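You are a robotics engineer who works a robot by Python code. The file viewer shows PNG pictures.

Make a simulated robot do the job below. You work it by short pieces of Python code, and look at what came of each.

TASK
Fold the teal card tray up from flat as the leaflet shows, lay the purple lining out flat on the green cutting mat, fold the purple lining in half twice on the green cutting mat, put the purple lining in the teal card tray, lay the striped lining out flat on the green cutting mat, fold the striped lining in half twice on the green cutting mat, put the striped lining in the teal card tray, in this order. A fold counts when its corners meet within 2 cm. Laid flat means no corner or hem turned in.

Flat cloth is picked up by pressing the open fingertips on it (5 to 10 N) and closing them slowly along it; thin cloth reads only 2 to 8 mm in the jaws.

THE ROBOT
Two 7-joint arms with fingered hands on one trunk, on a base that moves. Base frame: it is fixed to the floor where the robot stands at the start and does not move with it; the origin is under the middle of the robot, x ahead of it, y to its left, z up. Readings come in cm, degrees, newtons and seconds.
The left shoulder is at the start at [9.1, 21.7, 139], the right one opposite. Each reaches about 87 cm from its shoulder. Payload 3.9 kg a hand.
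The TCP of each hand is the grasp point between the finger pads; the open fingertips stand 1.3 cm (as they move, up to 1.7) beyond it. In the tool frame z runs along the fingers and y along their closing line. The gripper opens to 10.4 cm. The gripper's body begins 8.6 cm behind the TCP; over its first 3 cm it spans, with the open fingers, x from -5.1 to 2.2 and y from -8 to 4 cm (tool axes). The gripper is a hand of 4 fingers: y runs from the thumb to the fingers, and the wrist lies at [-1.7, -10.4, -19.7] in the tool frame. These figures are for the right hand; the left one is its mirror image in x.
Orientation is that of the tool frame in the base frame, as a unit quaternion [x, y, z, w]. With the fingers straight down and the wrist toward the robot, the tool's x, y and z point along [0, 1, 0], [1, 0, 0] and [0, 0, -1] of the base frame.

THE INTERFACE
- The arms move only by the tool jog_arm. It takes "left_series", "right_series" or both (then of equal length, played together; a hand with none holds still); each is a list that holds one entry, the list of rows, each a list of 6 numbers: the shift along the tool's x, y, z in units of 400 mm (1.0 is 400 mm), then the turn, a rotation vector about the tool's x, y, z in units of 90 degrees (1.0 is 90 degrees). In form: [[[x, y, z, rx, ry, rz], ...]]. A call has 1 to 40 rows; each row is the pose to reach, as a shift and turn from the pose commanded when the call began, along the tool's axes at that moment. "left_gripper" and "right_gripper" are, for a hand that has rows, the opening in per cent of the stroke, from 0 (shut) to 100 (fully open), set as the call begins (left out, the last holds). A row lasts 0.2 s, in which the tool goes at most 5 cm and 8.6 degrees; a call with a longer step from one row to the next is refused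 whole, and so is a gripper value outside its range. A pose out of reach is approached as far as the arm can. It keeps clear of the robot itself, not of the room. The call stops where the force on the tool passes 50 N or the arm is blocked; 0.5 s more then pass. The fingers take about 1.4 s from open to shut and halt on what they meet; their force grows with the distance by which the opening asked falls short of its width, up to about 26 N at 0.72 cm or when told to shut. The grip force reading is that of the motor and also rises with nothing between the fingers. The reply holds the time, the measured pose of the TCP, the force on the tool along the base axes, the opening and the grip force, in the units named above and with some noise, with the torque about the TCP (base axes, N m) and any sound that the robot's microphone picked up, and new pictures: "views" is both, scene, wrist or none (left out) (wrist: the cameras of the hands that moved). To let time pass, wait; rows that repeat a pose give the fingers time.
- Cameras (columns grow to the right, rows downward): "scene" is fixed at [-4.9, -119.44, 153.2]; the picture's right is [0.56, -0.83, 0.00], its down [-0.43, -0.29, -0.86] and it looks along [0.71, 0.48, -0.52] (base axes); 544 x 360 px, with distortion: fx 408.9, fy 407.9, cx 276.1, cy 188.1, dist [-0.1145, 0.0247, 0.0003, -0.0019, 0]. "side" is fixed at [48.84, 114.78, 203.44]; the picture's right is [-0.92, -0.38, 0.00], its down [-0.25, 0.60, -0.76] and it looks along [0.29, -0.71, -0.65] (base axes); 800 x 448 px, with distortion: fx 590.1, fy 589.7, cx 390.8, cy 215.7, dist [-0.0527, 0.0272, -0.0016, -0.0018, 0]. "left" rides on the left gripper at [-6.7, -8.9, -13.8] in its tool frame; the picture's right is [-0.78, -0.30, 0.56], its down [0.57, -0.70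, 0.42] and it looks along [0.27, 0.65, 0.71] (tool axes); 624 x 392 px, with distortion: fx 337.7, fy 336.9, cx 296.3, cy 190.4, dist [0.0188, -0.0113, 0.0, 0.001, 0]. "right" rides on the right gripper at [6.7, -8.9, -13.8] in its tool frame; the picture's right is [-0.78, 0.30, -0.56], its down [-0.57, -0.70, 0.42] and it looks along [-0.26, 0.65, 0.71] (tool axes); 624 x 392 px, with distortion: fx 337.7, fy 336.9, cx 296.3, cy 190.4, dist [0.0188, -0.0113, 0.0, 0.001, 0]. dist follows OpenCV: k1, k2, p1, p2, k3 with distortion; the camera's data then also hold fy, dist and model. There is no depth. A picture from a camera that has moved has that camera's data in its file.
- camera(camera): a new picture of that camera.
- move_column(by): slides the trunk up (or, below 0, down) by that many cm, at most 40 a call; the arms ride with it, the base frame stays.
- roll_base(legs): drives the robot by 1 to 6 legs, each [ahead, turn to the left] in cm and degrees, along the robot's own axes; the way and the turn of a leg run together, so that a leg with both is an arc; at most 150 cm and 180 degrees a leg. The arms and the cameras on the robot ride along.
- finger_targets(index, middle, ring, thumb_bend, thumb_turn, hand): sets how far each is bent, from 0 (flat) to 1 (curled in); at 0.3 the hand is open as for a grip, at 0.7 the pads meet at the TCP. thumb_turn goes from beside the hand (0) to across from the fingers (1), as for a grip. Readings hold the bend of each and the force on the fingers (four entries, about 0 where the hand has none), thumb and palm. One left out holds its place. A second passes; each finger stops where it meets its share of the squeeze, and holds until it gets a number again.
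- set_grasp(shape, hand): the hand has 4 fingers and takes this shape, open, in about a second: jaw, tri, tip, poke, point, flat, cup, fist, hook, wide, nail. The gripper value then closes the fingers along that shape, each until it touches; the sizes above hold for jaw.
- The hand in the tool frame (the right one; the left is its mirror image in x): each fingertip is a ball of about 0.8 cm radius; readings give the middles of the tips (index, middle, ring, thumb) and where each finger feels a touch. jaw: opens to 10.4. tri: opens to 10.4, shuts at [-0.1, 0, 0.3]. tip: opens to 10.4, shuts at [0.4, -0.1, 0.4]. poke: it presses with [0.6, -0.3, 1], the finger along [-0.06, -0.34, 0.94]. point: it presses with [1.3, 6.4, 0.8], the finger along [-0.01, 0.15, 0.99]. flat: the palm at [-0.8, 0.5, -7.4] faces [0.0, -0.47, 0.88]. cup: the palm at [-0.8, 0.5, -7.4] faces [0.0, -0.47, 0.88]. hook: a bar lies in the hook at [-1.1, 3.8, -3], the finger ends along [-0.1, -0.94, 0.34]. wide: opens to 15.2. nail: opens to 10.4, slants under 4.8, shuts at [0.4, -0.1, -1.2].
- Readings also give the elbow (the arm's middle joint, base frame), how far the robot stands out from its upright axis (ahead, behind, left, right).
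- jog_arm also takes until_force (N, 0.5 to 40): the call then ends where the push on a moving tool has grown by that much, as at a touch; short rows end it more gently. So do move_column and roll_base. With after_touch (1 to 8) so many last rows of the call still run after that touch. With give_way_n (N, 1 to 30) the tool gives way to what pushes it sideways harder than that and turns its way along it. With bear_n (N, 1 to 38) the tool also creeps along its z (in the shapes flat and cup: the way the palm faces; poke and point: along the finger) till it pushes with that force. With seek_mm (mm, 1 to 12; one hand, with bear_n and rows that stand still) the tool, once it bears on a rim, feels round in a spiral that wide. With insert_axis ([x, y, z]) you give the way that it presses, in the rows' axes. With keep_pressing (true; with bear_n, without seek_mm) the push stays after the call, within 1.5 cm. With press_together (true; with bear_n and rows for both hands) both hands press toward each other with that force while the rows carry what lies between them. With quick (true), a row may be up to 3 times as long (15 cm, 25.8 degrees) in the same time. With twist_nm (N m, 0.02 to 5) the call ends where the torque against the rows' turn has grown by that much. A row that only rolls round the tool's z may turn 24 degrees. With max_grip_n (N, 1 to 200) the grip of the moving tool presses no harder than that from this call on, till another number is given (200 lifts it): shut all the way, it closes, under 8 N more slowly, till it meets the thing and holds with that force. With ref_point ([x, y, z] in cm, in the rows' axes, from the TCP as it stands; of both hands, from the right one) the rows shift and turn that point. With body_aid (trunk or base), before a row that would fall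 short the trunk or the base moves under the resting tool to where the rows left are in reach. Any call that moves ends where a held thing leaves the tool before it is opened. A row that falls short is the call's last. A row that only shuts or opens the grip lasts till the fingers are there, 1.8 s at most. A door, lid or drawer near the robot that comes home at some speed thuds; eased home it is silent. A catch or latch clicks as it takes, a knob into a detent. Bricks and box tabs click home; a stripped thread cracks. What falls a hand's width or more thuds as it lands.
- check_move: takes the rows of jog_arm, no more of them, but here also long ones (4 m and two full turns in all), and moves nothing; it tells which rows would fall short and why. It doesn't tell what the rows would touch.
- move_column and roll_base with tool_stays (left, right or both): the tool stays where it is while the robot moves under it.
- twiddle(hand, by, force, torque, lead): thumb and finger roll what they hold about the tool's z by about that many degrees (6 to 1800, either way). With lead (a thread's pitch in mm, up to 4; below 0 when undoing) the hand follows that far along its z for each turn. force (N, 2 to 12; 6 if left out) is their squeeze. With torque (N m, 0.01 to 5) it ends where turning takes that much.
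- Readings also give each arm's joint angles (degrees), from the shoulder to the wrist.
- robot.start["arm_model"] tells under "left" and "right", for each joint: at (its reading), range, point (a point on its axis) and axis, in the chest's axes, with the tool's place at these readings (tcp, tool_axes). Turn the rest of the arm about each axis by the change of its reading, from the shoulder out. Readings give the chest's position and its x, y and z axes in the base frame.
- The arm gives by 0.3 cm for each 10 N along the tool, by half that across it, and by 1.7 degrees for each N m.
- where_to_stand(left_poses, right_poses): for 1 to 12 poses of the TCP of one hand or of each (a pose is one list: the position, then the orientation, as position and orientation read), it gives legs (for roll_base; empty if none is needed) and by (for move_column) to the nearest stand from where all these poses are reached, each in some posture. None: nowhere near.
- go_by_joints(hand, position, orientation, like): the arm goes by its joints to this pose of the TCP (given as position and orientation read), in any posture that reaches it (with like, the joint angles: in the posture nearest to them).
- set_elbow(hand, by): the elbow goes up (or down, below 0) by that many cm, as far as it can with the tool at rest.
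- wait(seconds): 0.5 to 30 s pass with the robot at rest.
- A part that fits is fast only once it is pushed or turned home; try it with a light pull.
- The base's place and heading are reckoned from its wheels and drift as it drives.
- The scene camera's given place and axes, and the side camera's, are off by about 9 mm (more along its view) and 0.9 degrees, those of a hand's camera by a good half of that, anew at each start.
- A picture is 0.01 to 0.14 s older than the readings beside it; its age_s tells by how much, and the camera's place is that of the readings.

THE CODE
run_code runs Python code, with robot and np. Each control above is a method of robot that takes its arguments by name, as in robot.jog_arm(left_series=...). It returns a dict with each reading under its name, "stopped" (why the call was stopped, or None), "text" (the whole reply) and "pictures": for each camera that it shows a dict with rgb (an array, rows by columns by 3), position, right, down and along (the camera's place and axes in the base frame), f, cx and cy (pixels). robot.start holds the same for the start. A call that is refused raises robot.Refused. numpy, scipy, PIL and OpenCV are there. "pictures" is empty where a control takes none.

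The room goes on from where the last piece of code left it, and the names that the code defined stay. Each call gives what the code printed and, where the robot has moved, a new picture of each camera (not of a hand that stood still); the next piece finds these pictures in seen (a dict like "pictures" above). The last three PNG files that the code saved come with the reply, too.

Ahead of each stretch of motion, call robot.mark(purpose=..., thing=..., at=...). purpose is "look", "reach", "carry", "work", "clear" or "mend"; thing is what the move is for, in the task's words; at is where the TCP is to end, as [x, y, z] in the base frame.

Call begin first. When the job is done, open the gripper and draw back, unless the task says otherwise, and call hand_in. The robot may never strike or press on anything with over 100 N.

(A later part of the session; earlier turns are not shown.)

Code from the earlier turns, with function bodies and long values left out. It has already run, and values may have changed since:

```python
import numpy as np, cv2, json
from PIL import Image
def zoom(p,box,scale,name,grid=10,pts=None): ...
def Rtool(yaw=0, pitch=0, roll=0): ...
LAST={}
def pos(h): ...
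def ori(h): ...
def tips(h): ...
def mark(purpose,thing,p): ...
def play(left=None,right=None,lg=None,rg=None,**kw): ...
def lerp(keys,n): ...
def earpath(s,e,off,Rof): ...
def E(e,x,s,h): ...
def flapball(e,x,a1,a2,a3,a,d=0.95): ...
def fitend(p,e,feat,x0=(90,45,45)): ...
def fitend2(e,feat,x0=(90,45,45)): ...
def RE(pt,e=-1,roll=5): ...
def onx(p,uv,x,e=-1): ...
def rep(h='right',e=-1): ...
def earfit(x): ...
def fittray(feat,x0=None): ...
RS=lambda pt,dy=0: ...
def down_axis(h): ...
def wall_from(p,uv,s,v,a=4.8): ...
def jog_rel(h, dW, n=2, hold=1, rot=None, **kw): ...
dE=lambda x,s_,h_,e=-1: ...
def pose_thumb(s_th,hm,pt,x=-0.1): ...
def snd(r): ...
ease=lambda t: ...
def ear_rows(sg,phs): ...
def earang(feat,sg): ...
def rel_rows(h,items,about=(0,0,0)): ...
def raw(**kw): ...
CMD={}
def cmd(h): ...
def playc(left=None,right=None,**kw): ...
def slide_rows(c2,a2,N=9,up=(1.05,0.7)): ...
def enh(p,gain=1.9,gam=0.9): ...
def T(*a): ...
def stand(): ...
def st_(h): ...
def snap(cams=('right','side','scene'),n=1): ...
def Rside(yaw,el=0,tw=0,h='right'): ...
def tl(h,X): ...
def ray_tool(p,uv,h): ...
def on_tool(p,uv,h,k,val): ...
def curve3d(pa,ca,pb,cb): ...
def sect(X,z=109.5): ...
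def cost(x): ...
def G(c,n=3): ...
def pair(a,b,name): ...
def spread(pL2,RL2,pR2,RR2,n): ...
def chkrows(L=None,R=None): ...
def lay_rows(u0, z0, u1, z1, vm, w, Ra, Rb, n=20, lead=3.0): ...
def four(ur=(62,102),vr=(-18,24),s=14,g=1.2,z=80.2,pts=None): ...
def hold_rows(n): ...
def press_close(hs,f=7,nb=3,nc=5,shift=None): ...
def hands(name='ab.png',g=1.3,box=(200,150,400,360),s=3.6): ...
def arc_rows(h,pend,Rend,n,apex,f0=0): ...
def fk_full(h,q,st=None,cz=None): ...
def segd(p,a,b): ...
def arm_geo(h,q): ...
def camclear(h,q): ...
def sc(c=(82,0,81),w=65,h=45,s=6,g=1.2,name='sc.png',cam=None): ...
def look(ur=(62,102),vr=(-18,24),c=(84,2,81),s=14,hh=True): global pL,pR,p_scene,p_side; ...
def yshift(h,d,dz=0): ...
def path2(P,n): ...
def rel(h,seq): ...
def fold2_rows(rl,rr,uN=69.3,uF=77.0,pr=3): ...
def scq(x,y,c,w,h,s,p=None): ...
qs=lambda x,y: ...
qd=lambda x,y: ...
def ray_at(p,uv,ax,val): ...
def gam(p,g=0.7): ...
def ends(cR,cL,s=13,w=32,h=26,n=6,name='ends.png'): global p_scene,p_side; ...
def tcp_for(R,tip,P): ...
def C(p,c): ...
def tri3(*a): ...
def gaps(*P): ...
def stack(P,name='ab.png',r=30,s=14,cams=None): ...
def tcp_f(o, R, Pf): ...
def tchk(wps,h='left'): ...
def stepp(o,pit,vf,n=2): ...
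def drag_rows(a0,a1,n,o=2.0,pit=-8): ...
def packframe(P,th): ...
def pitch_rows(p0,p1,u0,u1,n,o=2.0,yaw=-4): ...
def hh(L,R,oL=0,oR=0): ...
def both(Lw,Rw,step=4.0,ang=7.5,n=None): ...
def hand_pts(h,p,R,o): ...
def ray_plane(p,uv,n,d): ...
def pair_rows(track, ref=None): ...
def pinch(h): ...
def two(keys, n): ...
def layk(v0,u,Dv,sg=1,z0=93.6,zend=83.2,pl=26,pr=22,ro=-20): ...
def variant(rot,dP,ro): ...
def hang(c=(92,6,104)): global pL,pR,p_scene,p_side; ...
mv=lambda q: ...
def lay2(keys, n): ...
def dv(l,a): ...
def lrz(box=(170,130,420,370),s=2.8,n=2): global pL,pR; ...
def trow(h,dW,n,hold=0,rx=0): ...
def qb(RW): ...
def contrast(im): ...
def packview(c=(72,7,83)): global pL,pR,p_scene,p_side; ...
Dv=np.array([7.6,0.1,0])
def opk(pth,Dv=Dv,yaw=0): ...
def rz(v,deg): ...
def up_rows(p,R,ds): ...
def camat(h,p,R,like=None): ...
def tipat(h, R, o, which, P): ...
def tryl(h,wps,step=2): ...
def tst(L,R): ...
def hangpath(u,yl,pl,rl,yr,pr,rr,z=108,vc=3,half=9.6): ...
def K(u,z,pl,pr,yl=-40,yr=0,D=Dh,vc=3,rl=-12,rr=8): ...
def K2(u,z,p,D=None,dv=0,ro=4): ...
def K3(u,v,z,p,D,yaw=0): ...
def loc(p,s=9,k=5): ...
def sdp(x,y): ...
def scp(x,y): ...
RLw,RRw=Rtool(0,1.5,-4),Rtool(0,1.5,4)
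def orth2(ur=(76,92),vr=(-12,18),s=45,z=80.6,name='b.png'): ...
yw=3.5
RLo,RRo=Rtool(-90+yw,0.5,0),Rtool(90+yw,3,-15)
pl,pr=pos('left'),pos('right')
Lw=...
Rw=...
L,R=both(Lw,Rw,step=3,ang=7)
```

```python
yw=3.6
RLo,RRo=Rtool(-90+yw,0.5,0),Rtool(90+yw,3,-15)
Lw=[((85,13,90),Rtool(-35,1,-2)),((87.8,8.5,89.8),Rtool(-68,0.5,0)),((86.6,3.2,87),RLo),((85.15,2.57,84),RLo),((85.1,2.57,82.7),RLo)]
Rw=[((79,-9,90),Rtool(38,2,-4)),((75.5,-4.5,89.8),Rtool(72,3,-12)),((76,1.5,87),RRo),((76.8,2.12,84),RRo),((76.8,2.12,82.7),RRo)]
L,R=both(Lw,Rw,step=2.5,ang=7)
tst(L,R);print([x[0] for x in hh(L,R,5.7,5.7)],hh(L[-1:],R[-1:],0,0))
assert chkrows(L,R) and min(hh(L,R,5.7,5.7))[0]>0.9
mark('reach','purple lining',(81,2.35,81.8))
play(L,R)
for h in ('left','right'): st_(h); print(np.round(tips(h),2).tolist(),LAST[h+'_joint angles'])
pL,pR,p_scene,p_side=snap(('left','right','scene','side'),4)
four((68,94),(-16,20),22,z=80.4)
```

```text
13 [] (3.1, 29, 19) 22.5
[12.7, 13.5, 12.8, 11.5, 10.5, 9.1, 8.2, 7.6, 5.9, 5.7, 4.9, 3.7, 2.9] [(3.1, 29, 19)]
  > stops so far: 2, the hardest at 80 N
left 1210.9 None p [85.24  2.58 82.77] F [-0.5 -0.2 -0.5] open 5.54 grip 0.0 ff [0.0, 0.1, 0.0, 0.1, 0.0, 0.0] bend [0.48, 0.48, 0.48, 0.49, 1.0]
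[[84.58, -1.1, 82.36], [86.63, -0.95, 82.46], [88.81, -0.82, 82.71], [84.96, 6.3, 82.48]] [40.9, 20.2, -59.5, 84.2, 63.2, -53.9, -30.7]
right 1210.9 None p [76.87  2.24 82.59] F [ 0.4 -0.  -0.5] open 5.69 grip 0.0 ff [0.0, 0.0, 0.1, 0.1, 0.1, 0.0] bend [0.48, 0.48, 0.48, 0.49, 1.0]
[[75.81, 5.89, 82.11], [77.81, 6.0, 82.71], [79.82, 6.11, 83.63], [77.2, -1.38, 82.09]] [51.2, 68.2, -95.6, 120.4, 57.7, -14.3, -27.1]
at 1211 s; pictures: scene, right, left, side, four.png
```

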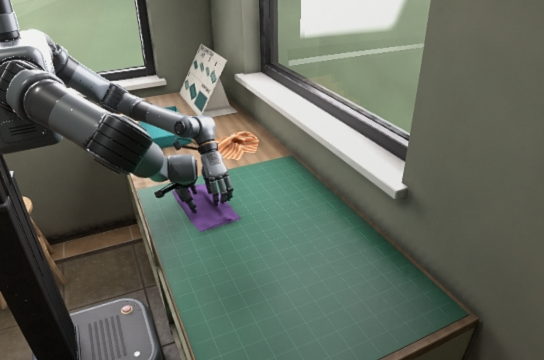

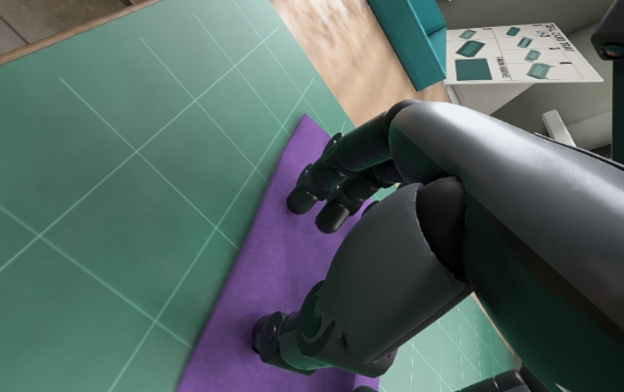

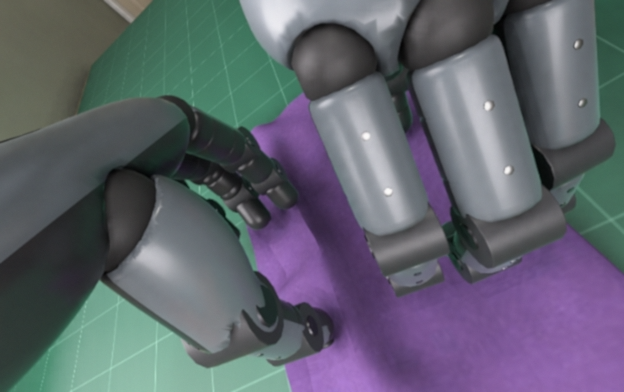

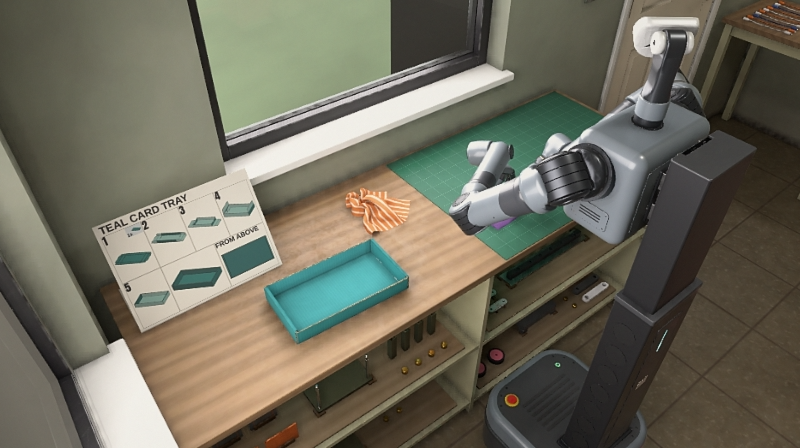

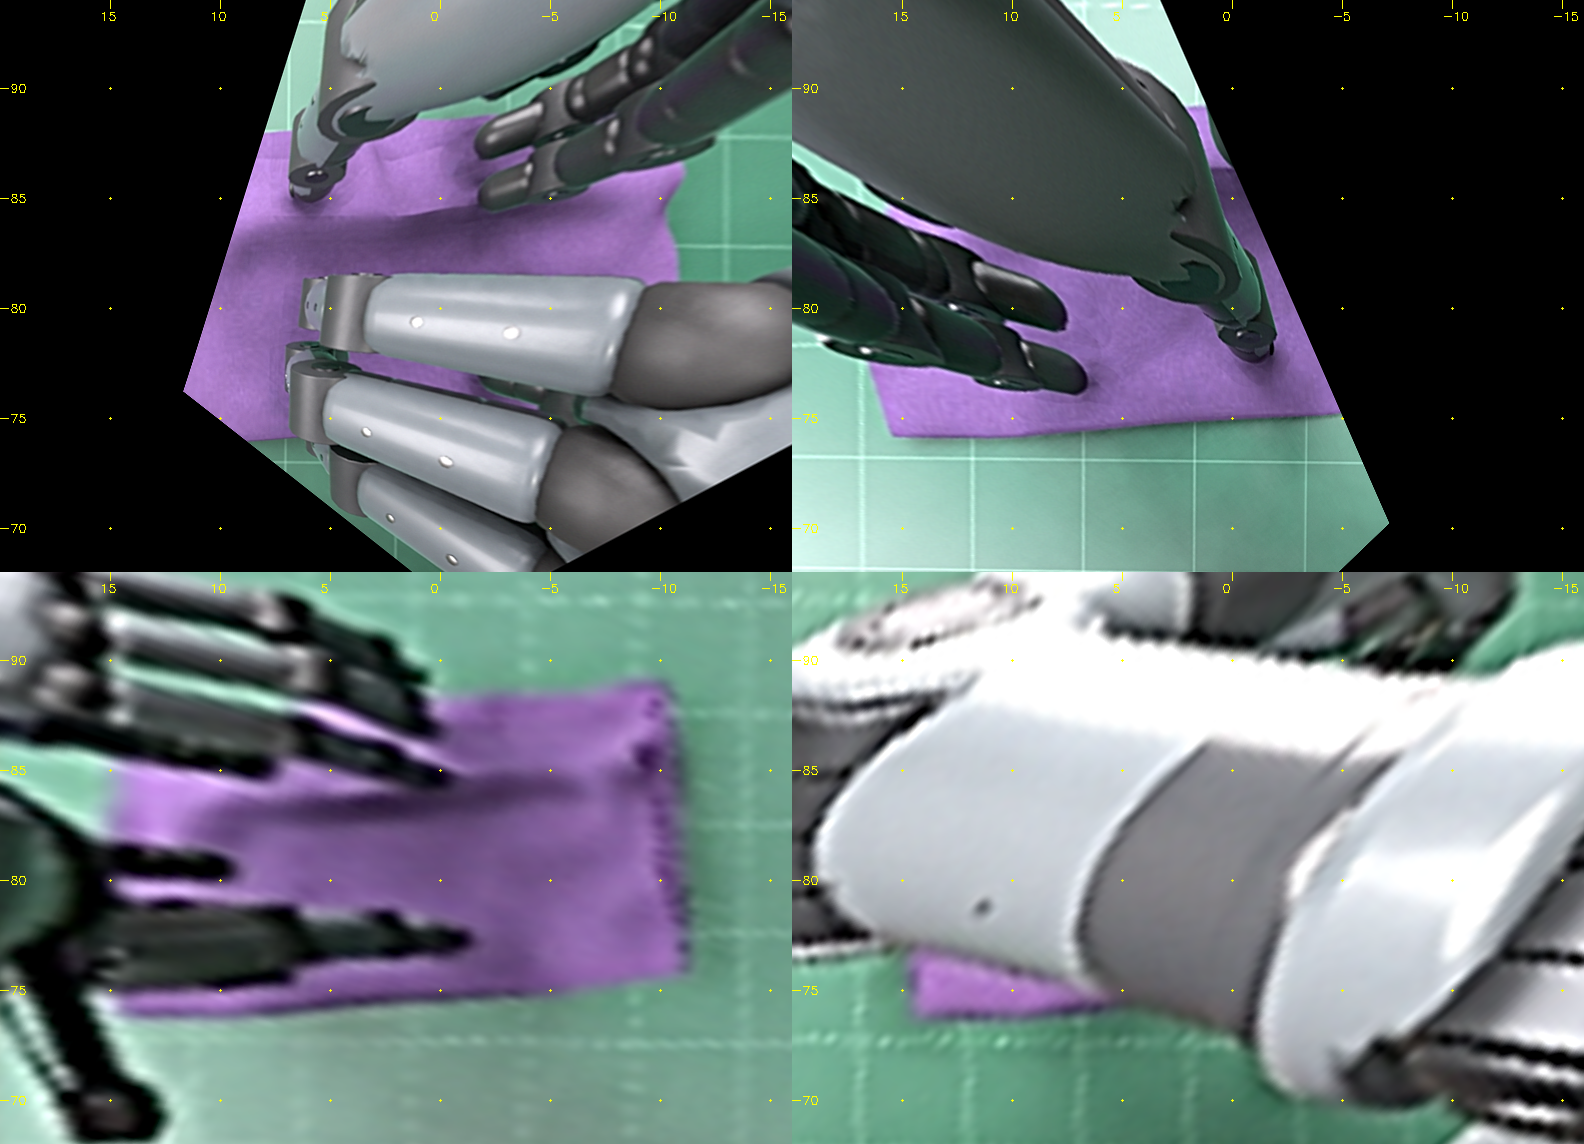

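```python
L,R=both([((85.1,2.6,82.0),RLo)],[((76.8,2.1,82.1),RRo)],step=0.5)
play(L,R)
press_close(('left','right'),7,3,8)
for h in ('left','right'): print(np.round(tips(h),2).tolist())
pL,pR,p_scene,p_side=snap(('left','right','scene','side'),4)
four((68,94),(-16,20),22,z=80.4)
sc((81,2,82),w=40,h=34,s=12,g=1.5)
```

```text
> stops so far: 2, the hardest at 80 N
  > stops so far: 2, the hardest at 80 N
left 1213.0 None p [85.09  2.6  81.66] F [0.3 0.5 6.8] open 5.67 grip 0.1 ff [0.0, 0.1, 0.0, 0.1, 0.0, 0.1] bend [0.48, 0.48, 0.48, 0.48, 1.0]
right 1213.0 None p [76.95  2.19 81.9 ] F [-1.8  0.1  4.8] open 5.69 grip 0.2 ff [0.0, 0.1, 0.0, 0.0, 3.5, 0.0] bend [0.48, 0.48, 0.48, 0.49, 1.0]
  > stops so far: 2, the hardest at 80 N
left 1215.1 None p [85.12  2.45 81.72] F [ 0.5 -1.6  6.4] open 1.1 grip 0.1 ff [0.0, 0.1, 0.0, 0.0, 0.1, 0.1] bend [0.66, 0.66, 0.71, 0.64, 1.0]
right 1215.1 None p [77.03  2.23 81.72] F [-1.5  0.8  7.5] open 0.79 grip 0.1 ff [3.4, 0.2, 0.1, 0.0, 1.0, 0.0] bend [0.68, 0.7, 0.7, 0.64, 1.0]
[[84.34, 1.34, 81.23], [86.27, 1.35, 81.43], [88.2, 2.36, 81.67], [85.06, 4.48, 81.44]]
[[76.26, 3.16, 81.21], [78.17, 3.05, 81.7], [79.95, 3.15, 82.61], [77.3, 0.38, 81.32]]
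at 1216 s; pictures: scene, right, left, side, four.png, sc.png
```

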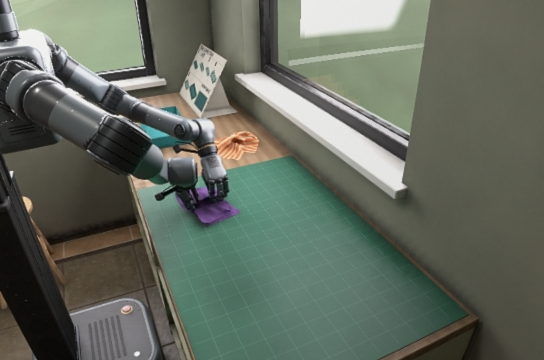

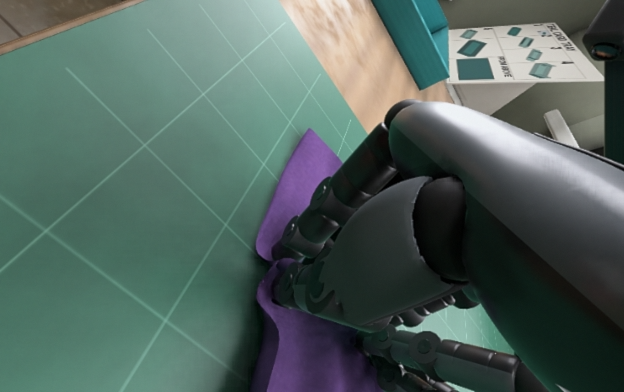

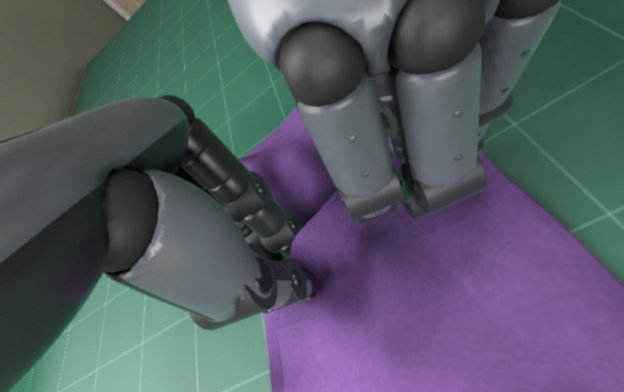

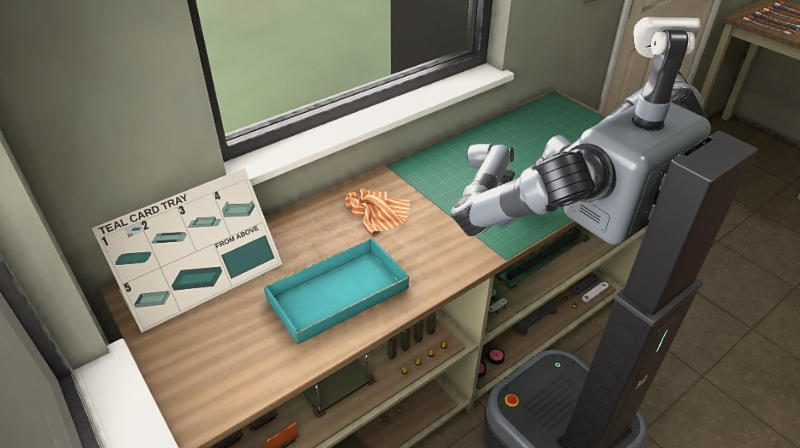

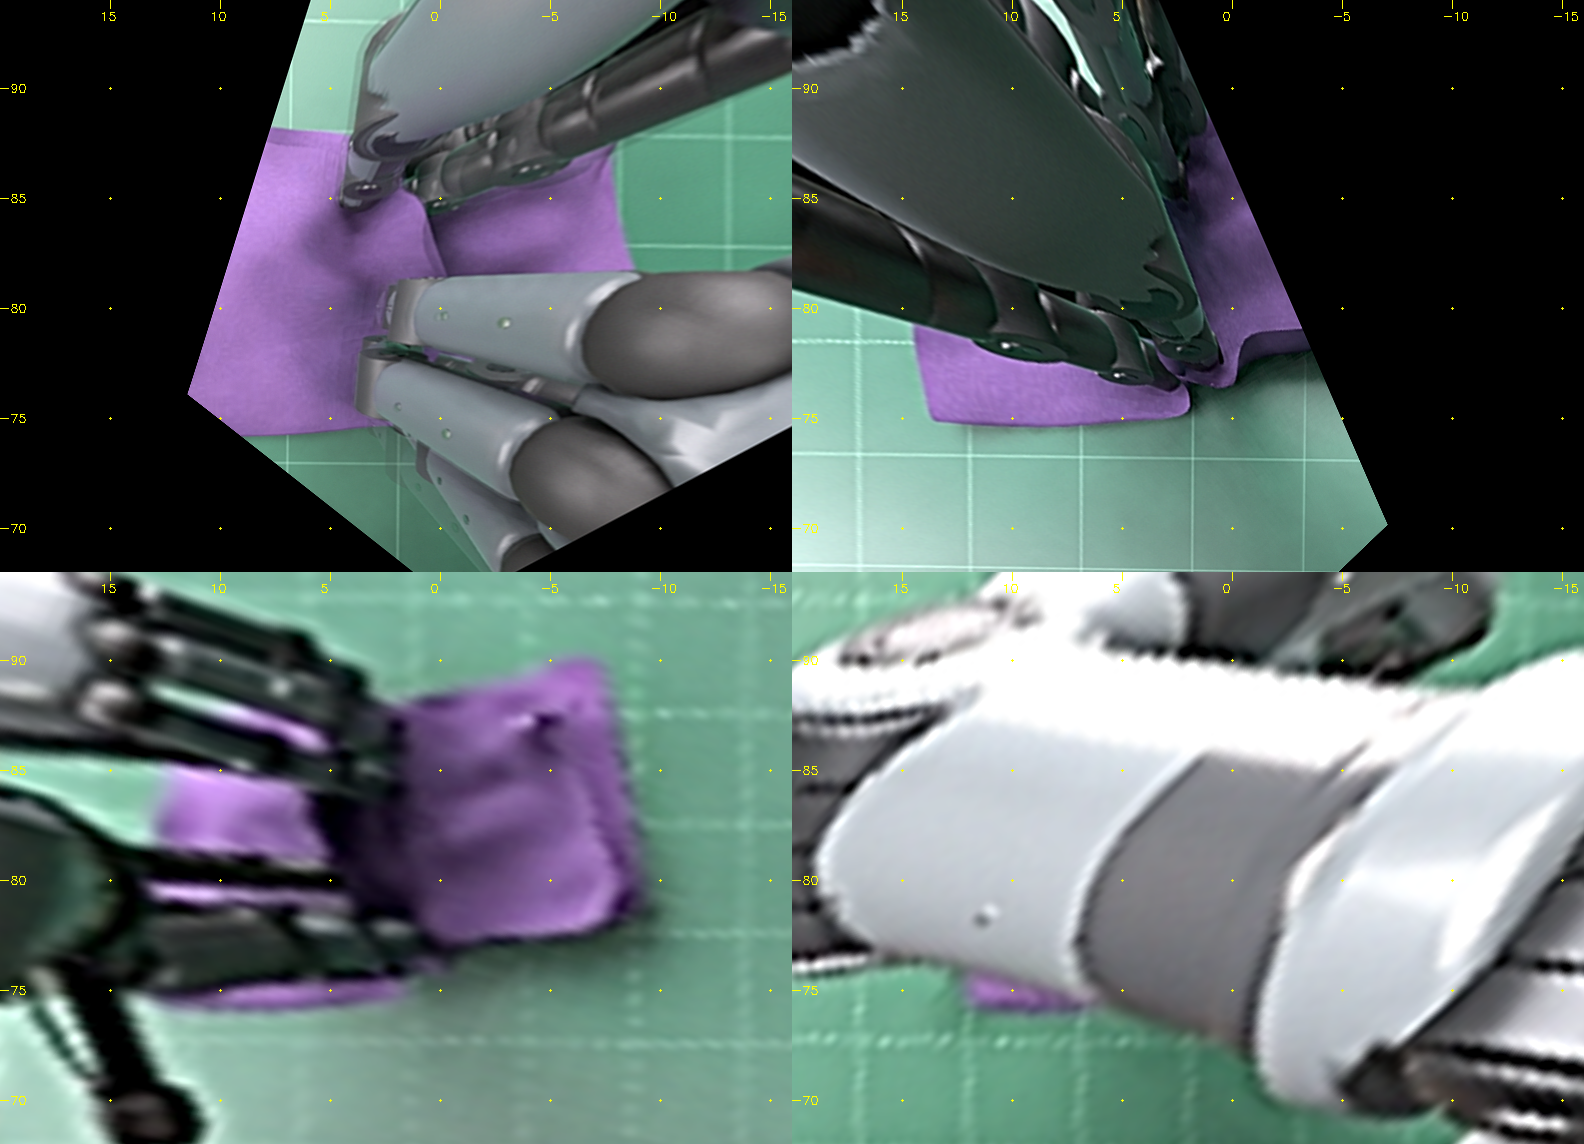

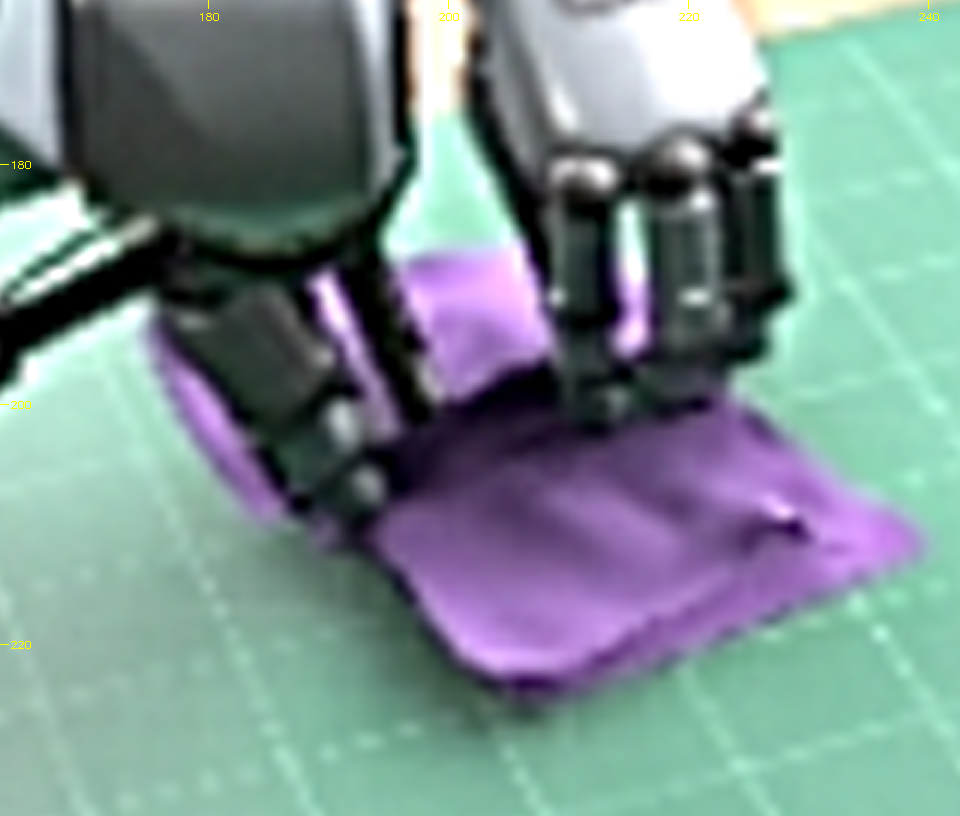

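```python
raw(left_series=hold_rows(2),right_series=hold_rows(2),bear_n=5)
for h in ('left','right'): st_(h);print(np.round(tips(h),2).tolist())
pL,pR,p_scene,p_side=snap(('left','right','scene','side'),8)
sc((82,-2,82),w=34,h=26,s=16,g=1.6)
Image.fromarray(np.hstack([gam(enh(pL,1.2),.7)['rgb'],gam(enh(pR,1.4),.65)['rgb']])).resize((1872,588)).save('lr.png')
```

```text
> stops so far: 2, the hardest at 80 N
left 1216.3 None p [85.01  2.66 81.77] F [-1.3  1.   5.6] open 0.02 grip 26.4 ff [0.1, 0.1, 0.0, 0.0, 0.0, 0.0] bend [0.7, 0.71, 0.72, 0.68, 1.0]
[[84.29, 2.33, 81.27], [86.13, 2.31, 81.42], [87.97, 2.81, 81.74], [84.94, 3.85, 81.49]]
right 1216.3 None p [77.02  2.24 81.72] F [-0.4  0.1  6.2] open 0.01 grip 25.5 ff [0.1, 0.1, 0.0, 0.1, 0.0, 0.0] bend [0.7, 0.71, 0.72, 0.7, 1.0]
[[76.4, 2.38, 81.2], [78.11, 2.62, 81.51], [79.9, 2.4, 82.39], [77.21, 1.2, 81.36]]
at 1217 s; pictures: scene, side, sc.png, lr.png
```

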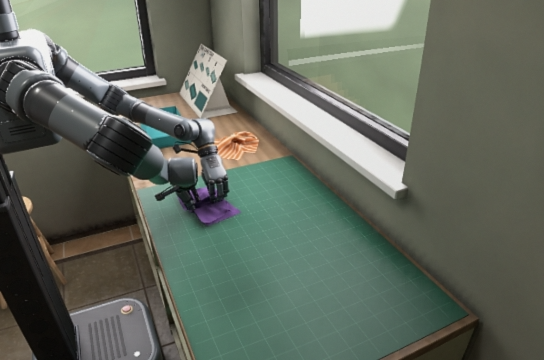

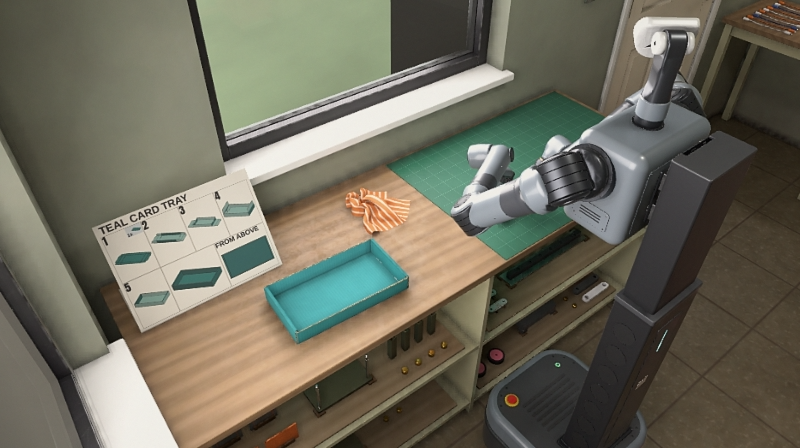

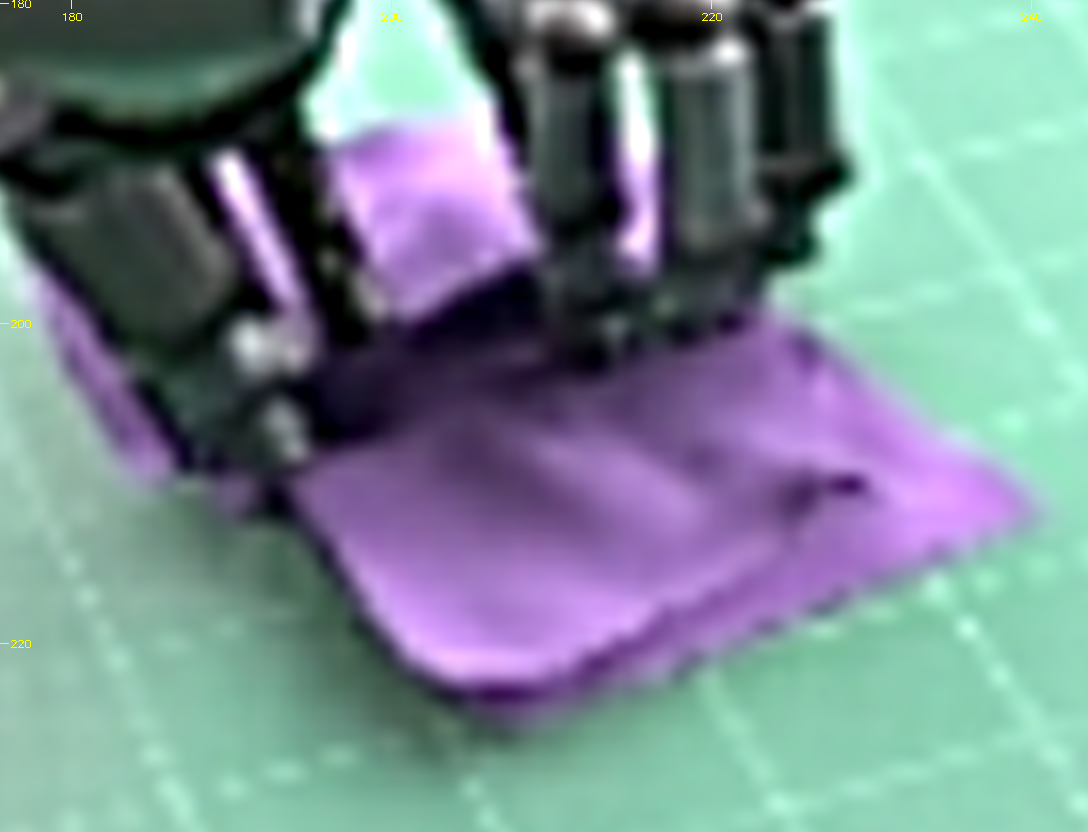

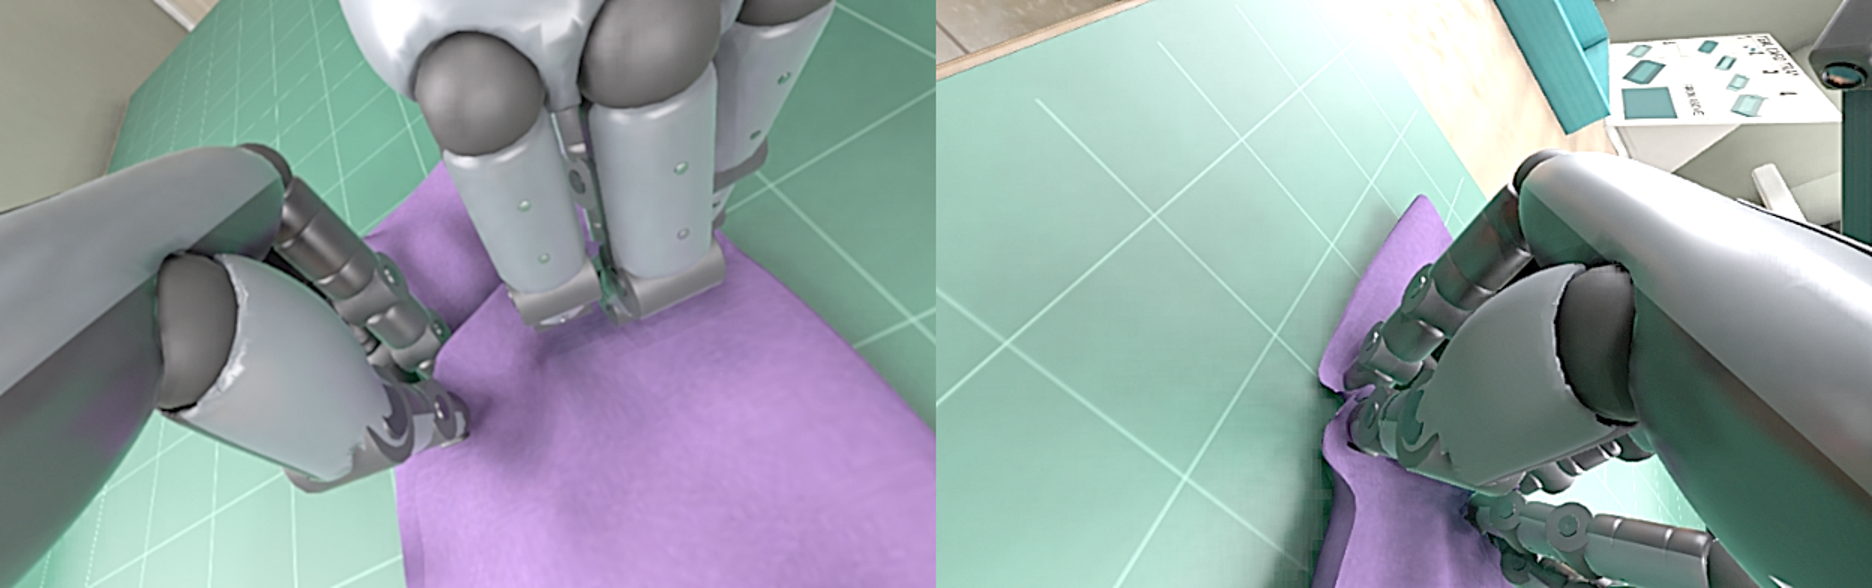

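```python
mark('work','purple lining',(81,2.4,94))
CMD['left']=CMD['right']=None
pl,pr=pos('left'),pos('right');Rl0,Rr0=ori('left'),ori('right')
L,R=both([(pl+[0,0,1.5],Rl0),(pl+[0.05,0,12.2],RLo)],[(pr+[0,0,1.5],Rr0),(pr+[-0.05,0,12.2],RRo)],step=1.2)
assert chkrows(L,R);play(L,R)
for h in ('left','right'): st_(h)
pL,pR,p_scene,p_side=snap(('left','right','scene','side'),8)
sc((81,2,88),w=34,h=32,s=15,g=1.7)
Image.fromarray(np.hstack([gam(enh(pL,1.2),.7)['rgb'],gam(enh(pR,1.4),.65)['rgb']])).resize((1872,588)).save('lr.png')
```

```text
> stops so far: 2, the hardest at 80 N
left 1219.9 None p [85.02  2.51 93.83] F [-1.2  0.5  0. ] open 0.02 grip 26.5 ff [0.0, 0.1, 0.1, 0.0, 0.0, 0.0] bend [0.7, 0.71, 0.72, 0.68, 1.0]
right 1219.9 None p [76.88  2.18 93.78] F [ 1.  -0.1  0.5] open 0.01 grip 11.2 ff [0.0, 0.1, 0.0, 0.1, 0.0, 0.0] bend [0.7, 0.71, 0.72, 0.7, 1.0]
at 1221 s; pictures: scene, right, left, side, sc.png, lr.png
```

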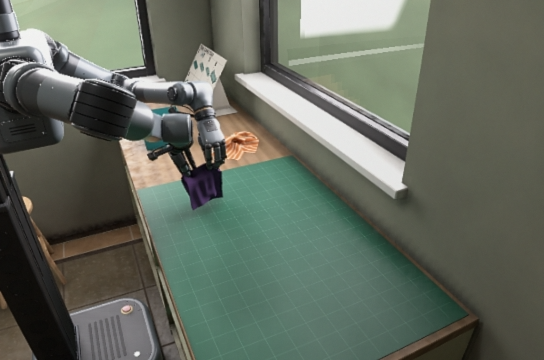

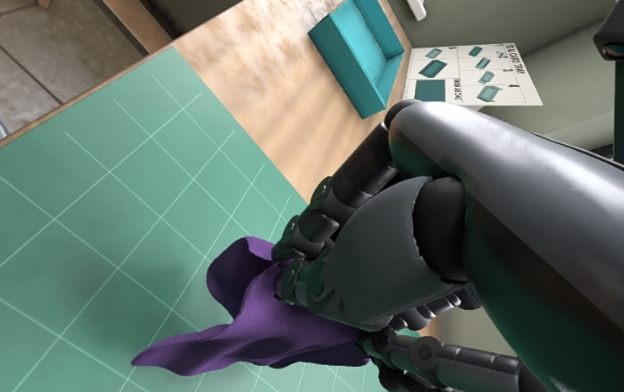

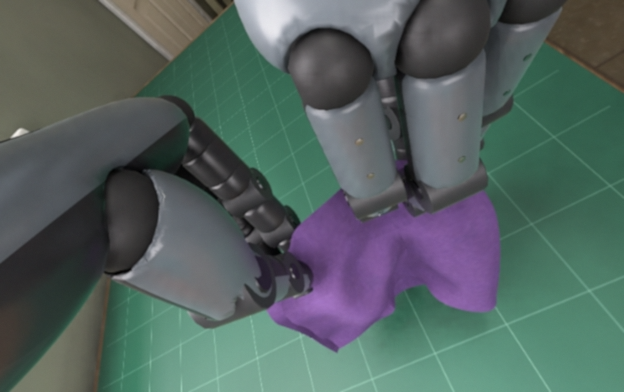

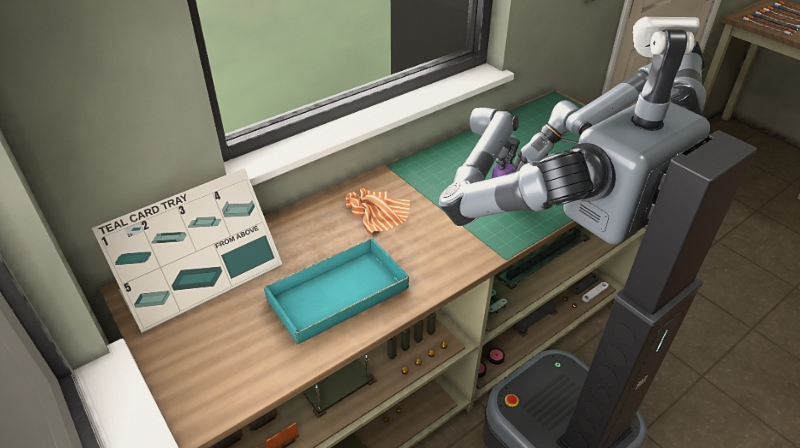

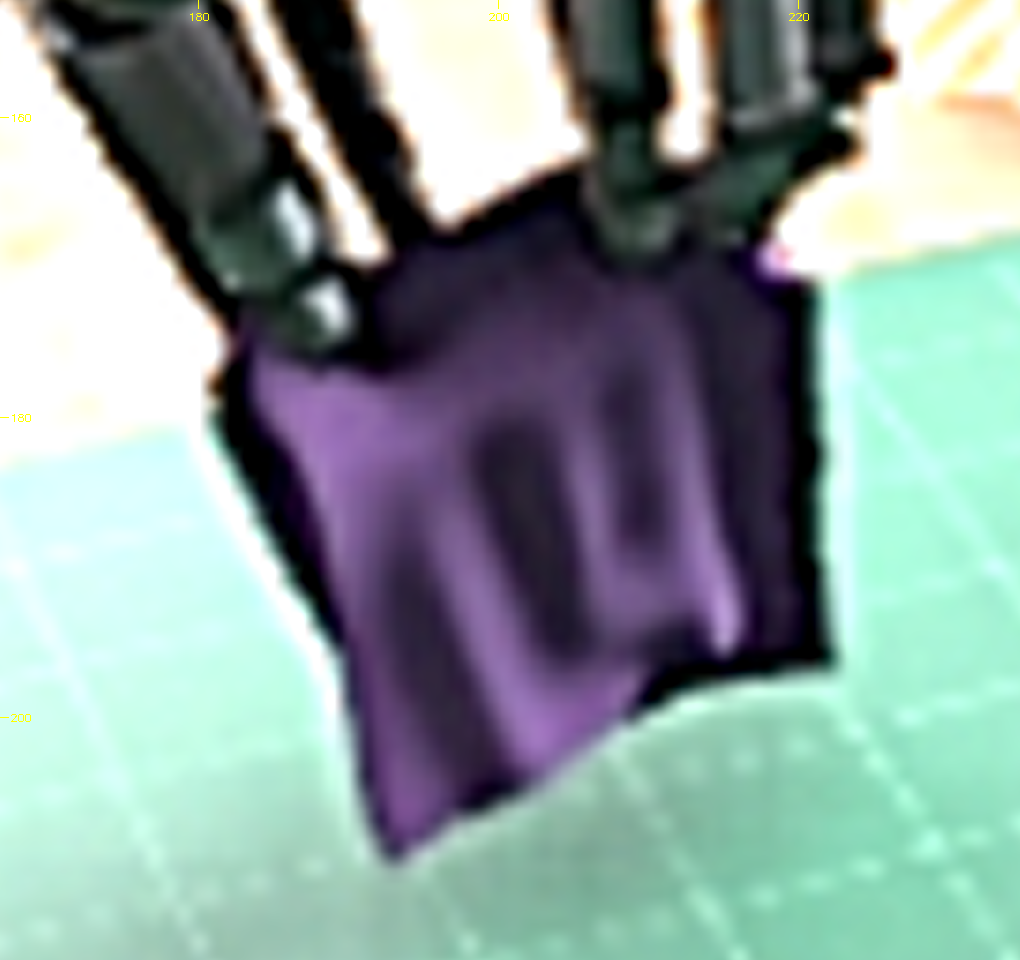

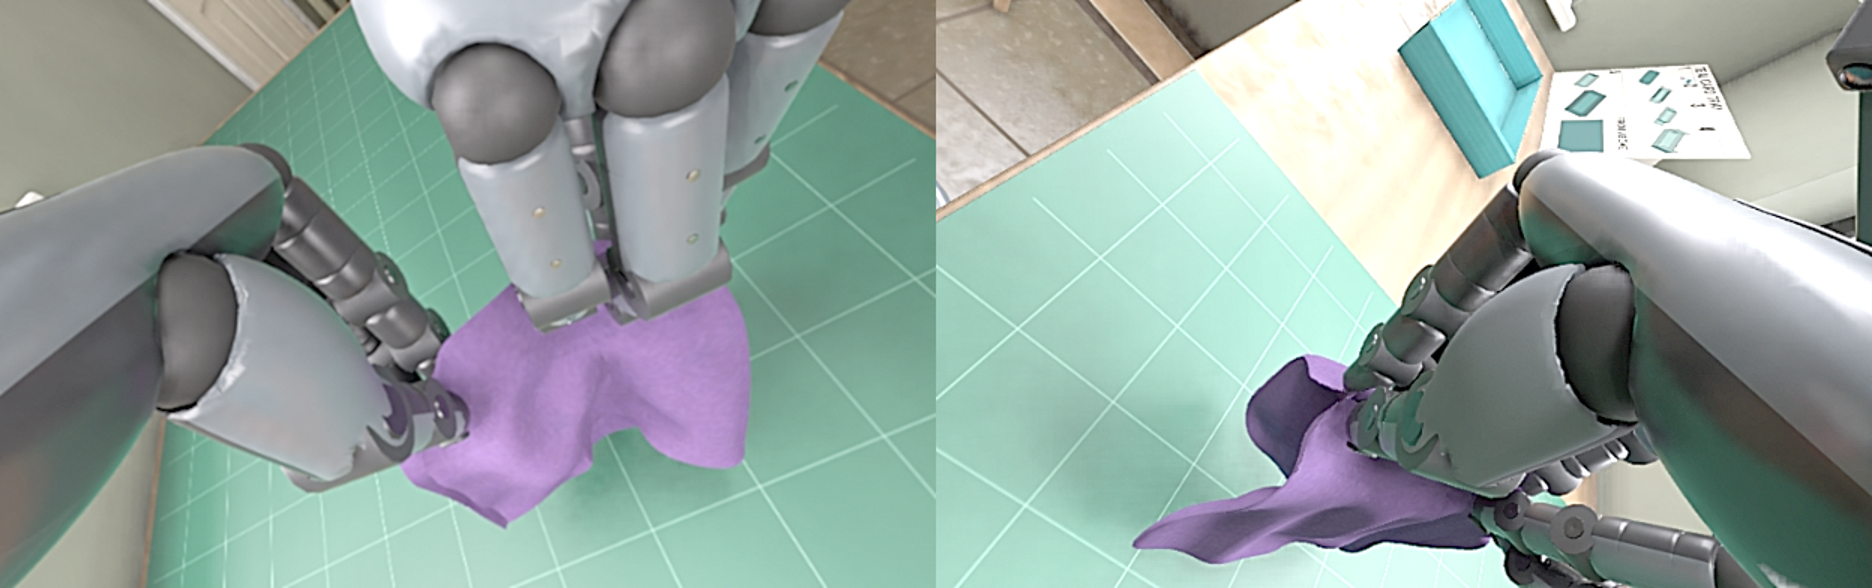

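```python
zoom(gam(enh(pR,1.5),.6),(110,220,390,392),5,'a.png',20)
zoom(gam(enh(pL,1.2),.75),(250,170,520,370),5,'b.png',20)
print('R near',T((pR,(132,364)),(p_scene,(193,209.3))))
sc((81,2,88),w=24,h=24,s=18,g=1.5,cam=p_side,name='sd.png')
```

```text
R near (array([76.6, -3.1, 83.1]), array([[-2.4, -0.9],
       [ 0.4, -0.3]]))
at 1221 s; pictures: a.png, b.png, sd.png
```

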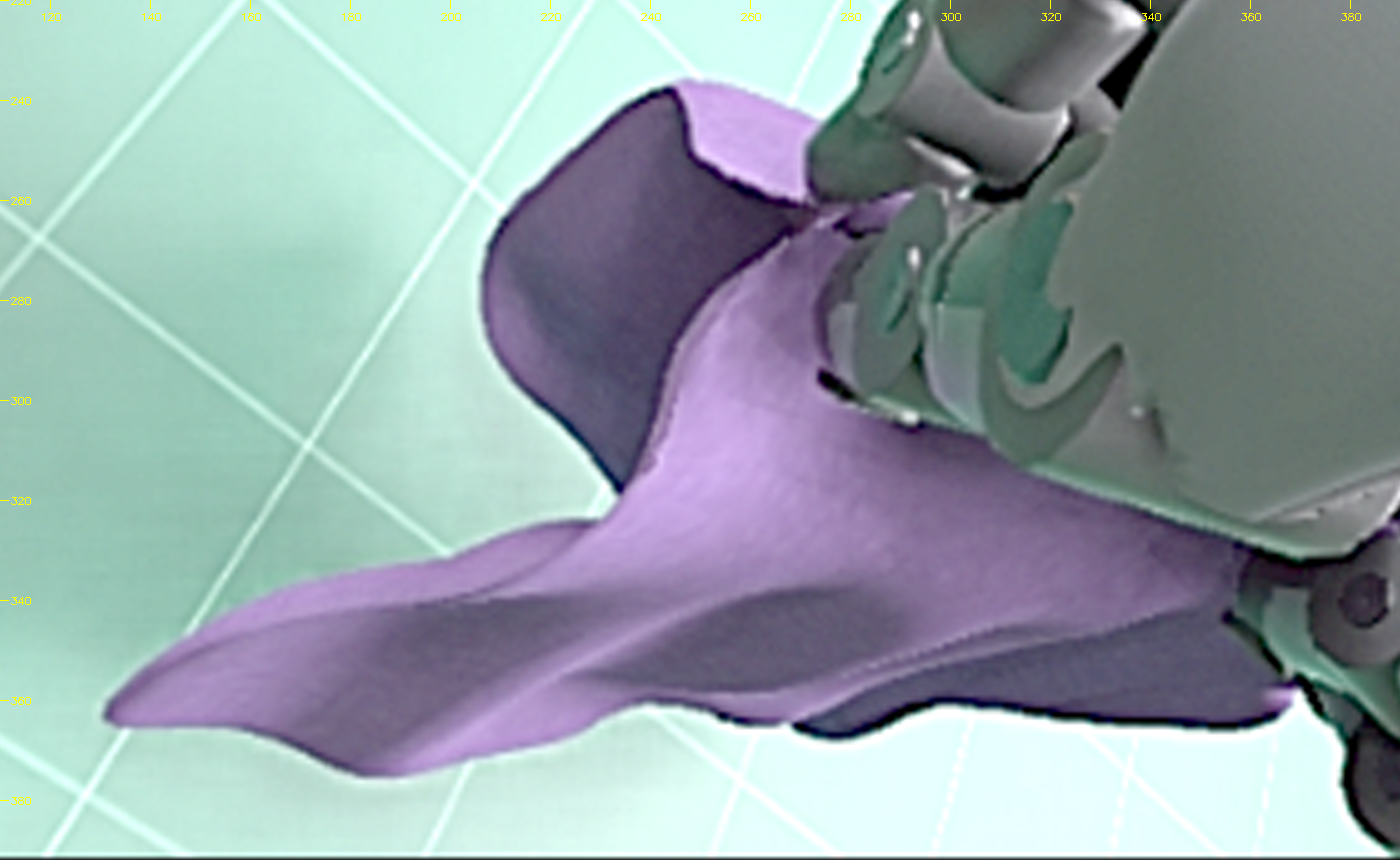

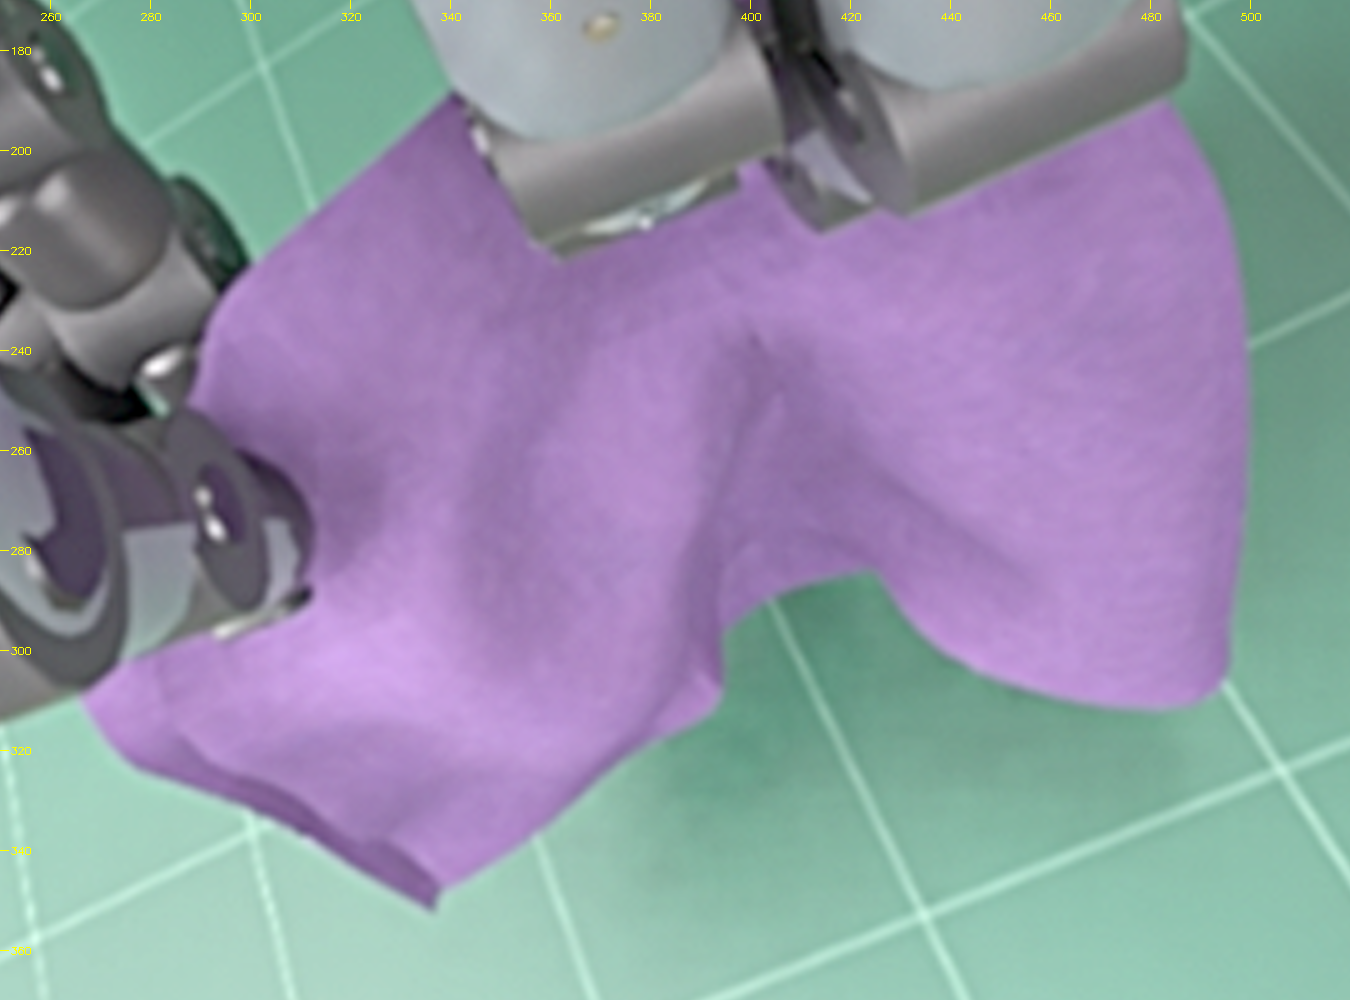

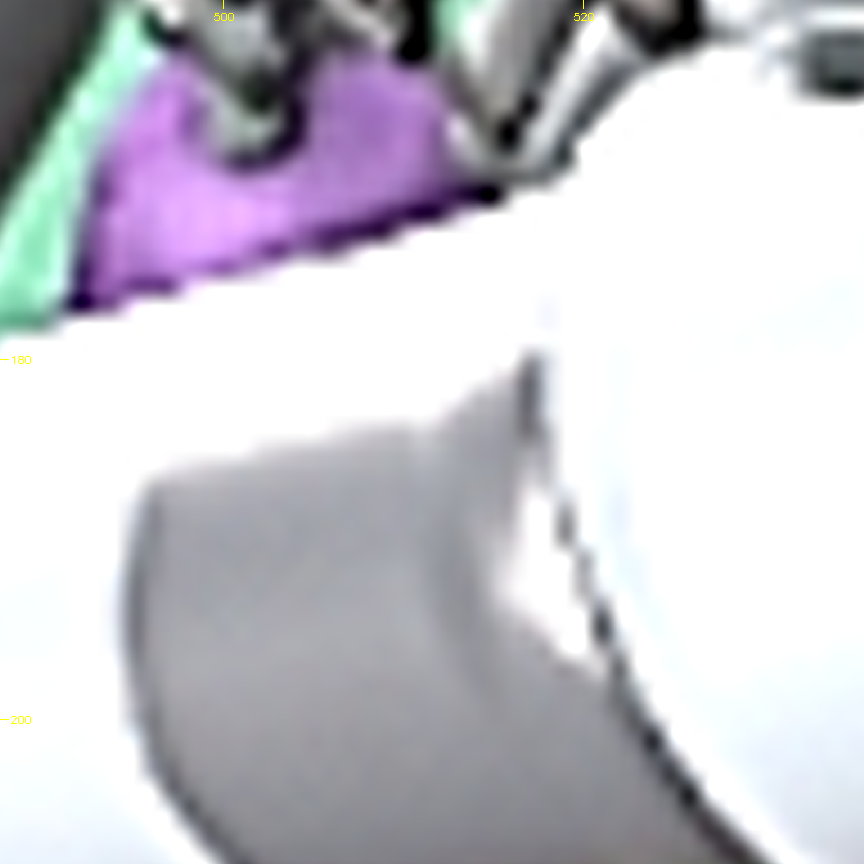

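```python
a=T((pR,(207,272)),(pL,(493,306)));print('L near',a)
b=T((pR,(277,367)),(p_scene,(222.3,196.5)));print('R far',b)
tl,tr=tips('left'),tips('right');cl=(tl[0]+tl[1])/4+tl[3]/2;cr=(tr[0]+tr[1])/4+tr[3]/2
print(cl,cr)
print('len Lnear',np.linalg.norm(a[0]-cr),'Rnear',np.linalg.norm(np.array([76.6,-3.1,83.1])-cr),'Rfar',np.linalg.norm(b[0]-cl))
for z in (83,84,85,86): q=ray_at(pL,(337,351),2,z);print(q,np.linalg.norm(q-cl))
print(Dv)
```

```text
L near (array([78.4,  5.6, 81.2]), array([[-2.4, -5.3],
       [-8.3, -1.1]]))
R far (array([88. ,  2.2, 81.9]), array([[-6.9, -0.3],
       [ 0.8, -1.6]]))
[85.08333731  2.92791771 93.47696898] [77.1132525   1.76193615 93.42259837]
len Lnear 12.875494714530962 Rnear 11.421816330993225 Rfar 11.960894458961391
[88.8  4.8 83. ] 11.273205077341487
[88.3  5.1 84. ] 10.240986350840496
[87.9  5.4 85. ] 9.268429354411264
[87.4  5.6 86. ] 8.271155600123896
[7.6 0.1 0. ]
at 1221 s; pictures: none, as the robot has not moved
```

```python
Dn=np.array([8.25,0.1,0.0])
def opk2(pth,D=Dn,yaw=0,rr=-15): return [((u,v,z),D,Rtool(-90+yaw,0.5+ro,0),Rtool(90+yaw,3-ro,rr)) for u,v,z,ro in pth]
keys=opk2([(81,-3.5,94.2,2),(81,-5,93.2,8),(81,-2.8,91.6,16),(81,2,89.6,26),(81,6.5,87,32),(81,10,84.6,30),(81,12.3,83.2,24)])
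L,R=lay2(keys,26)
tst(L,R);print([x[0] for x in hh(L,R)])
```

```text
26 [] (2.9, 29, 19) 8.3
[2.9, 2.9, 3.0, 3.0, 3.0, 3.0, 3.0, 3.0, 3.0, 3.0, 3.0, 3.0, 3.0, 3.0, 3.0, 3.0, 3.0, 3.0, 3.0, 3.0, 3.0, 3.0, 3.0, 3.0, 3.0, 3.0]
at 1221 s; pictures: scene, side
```

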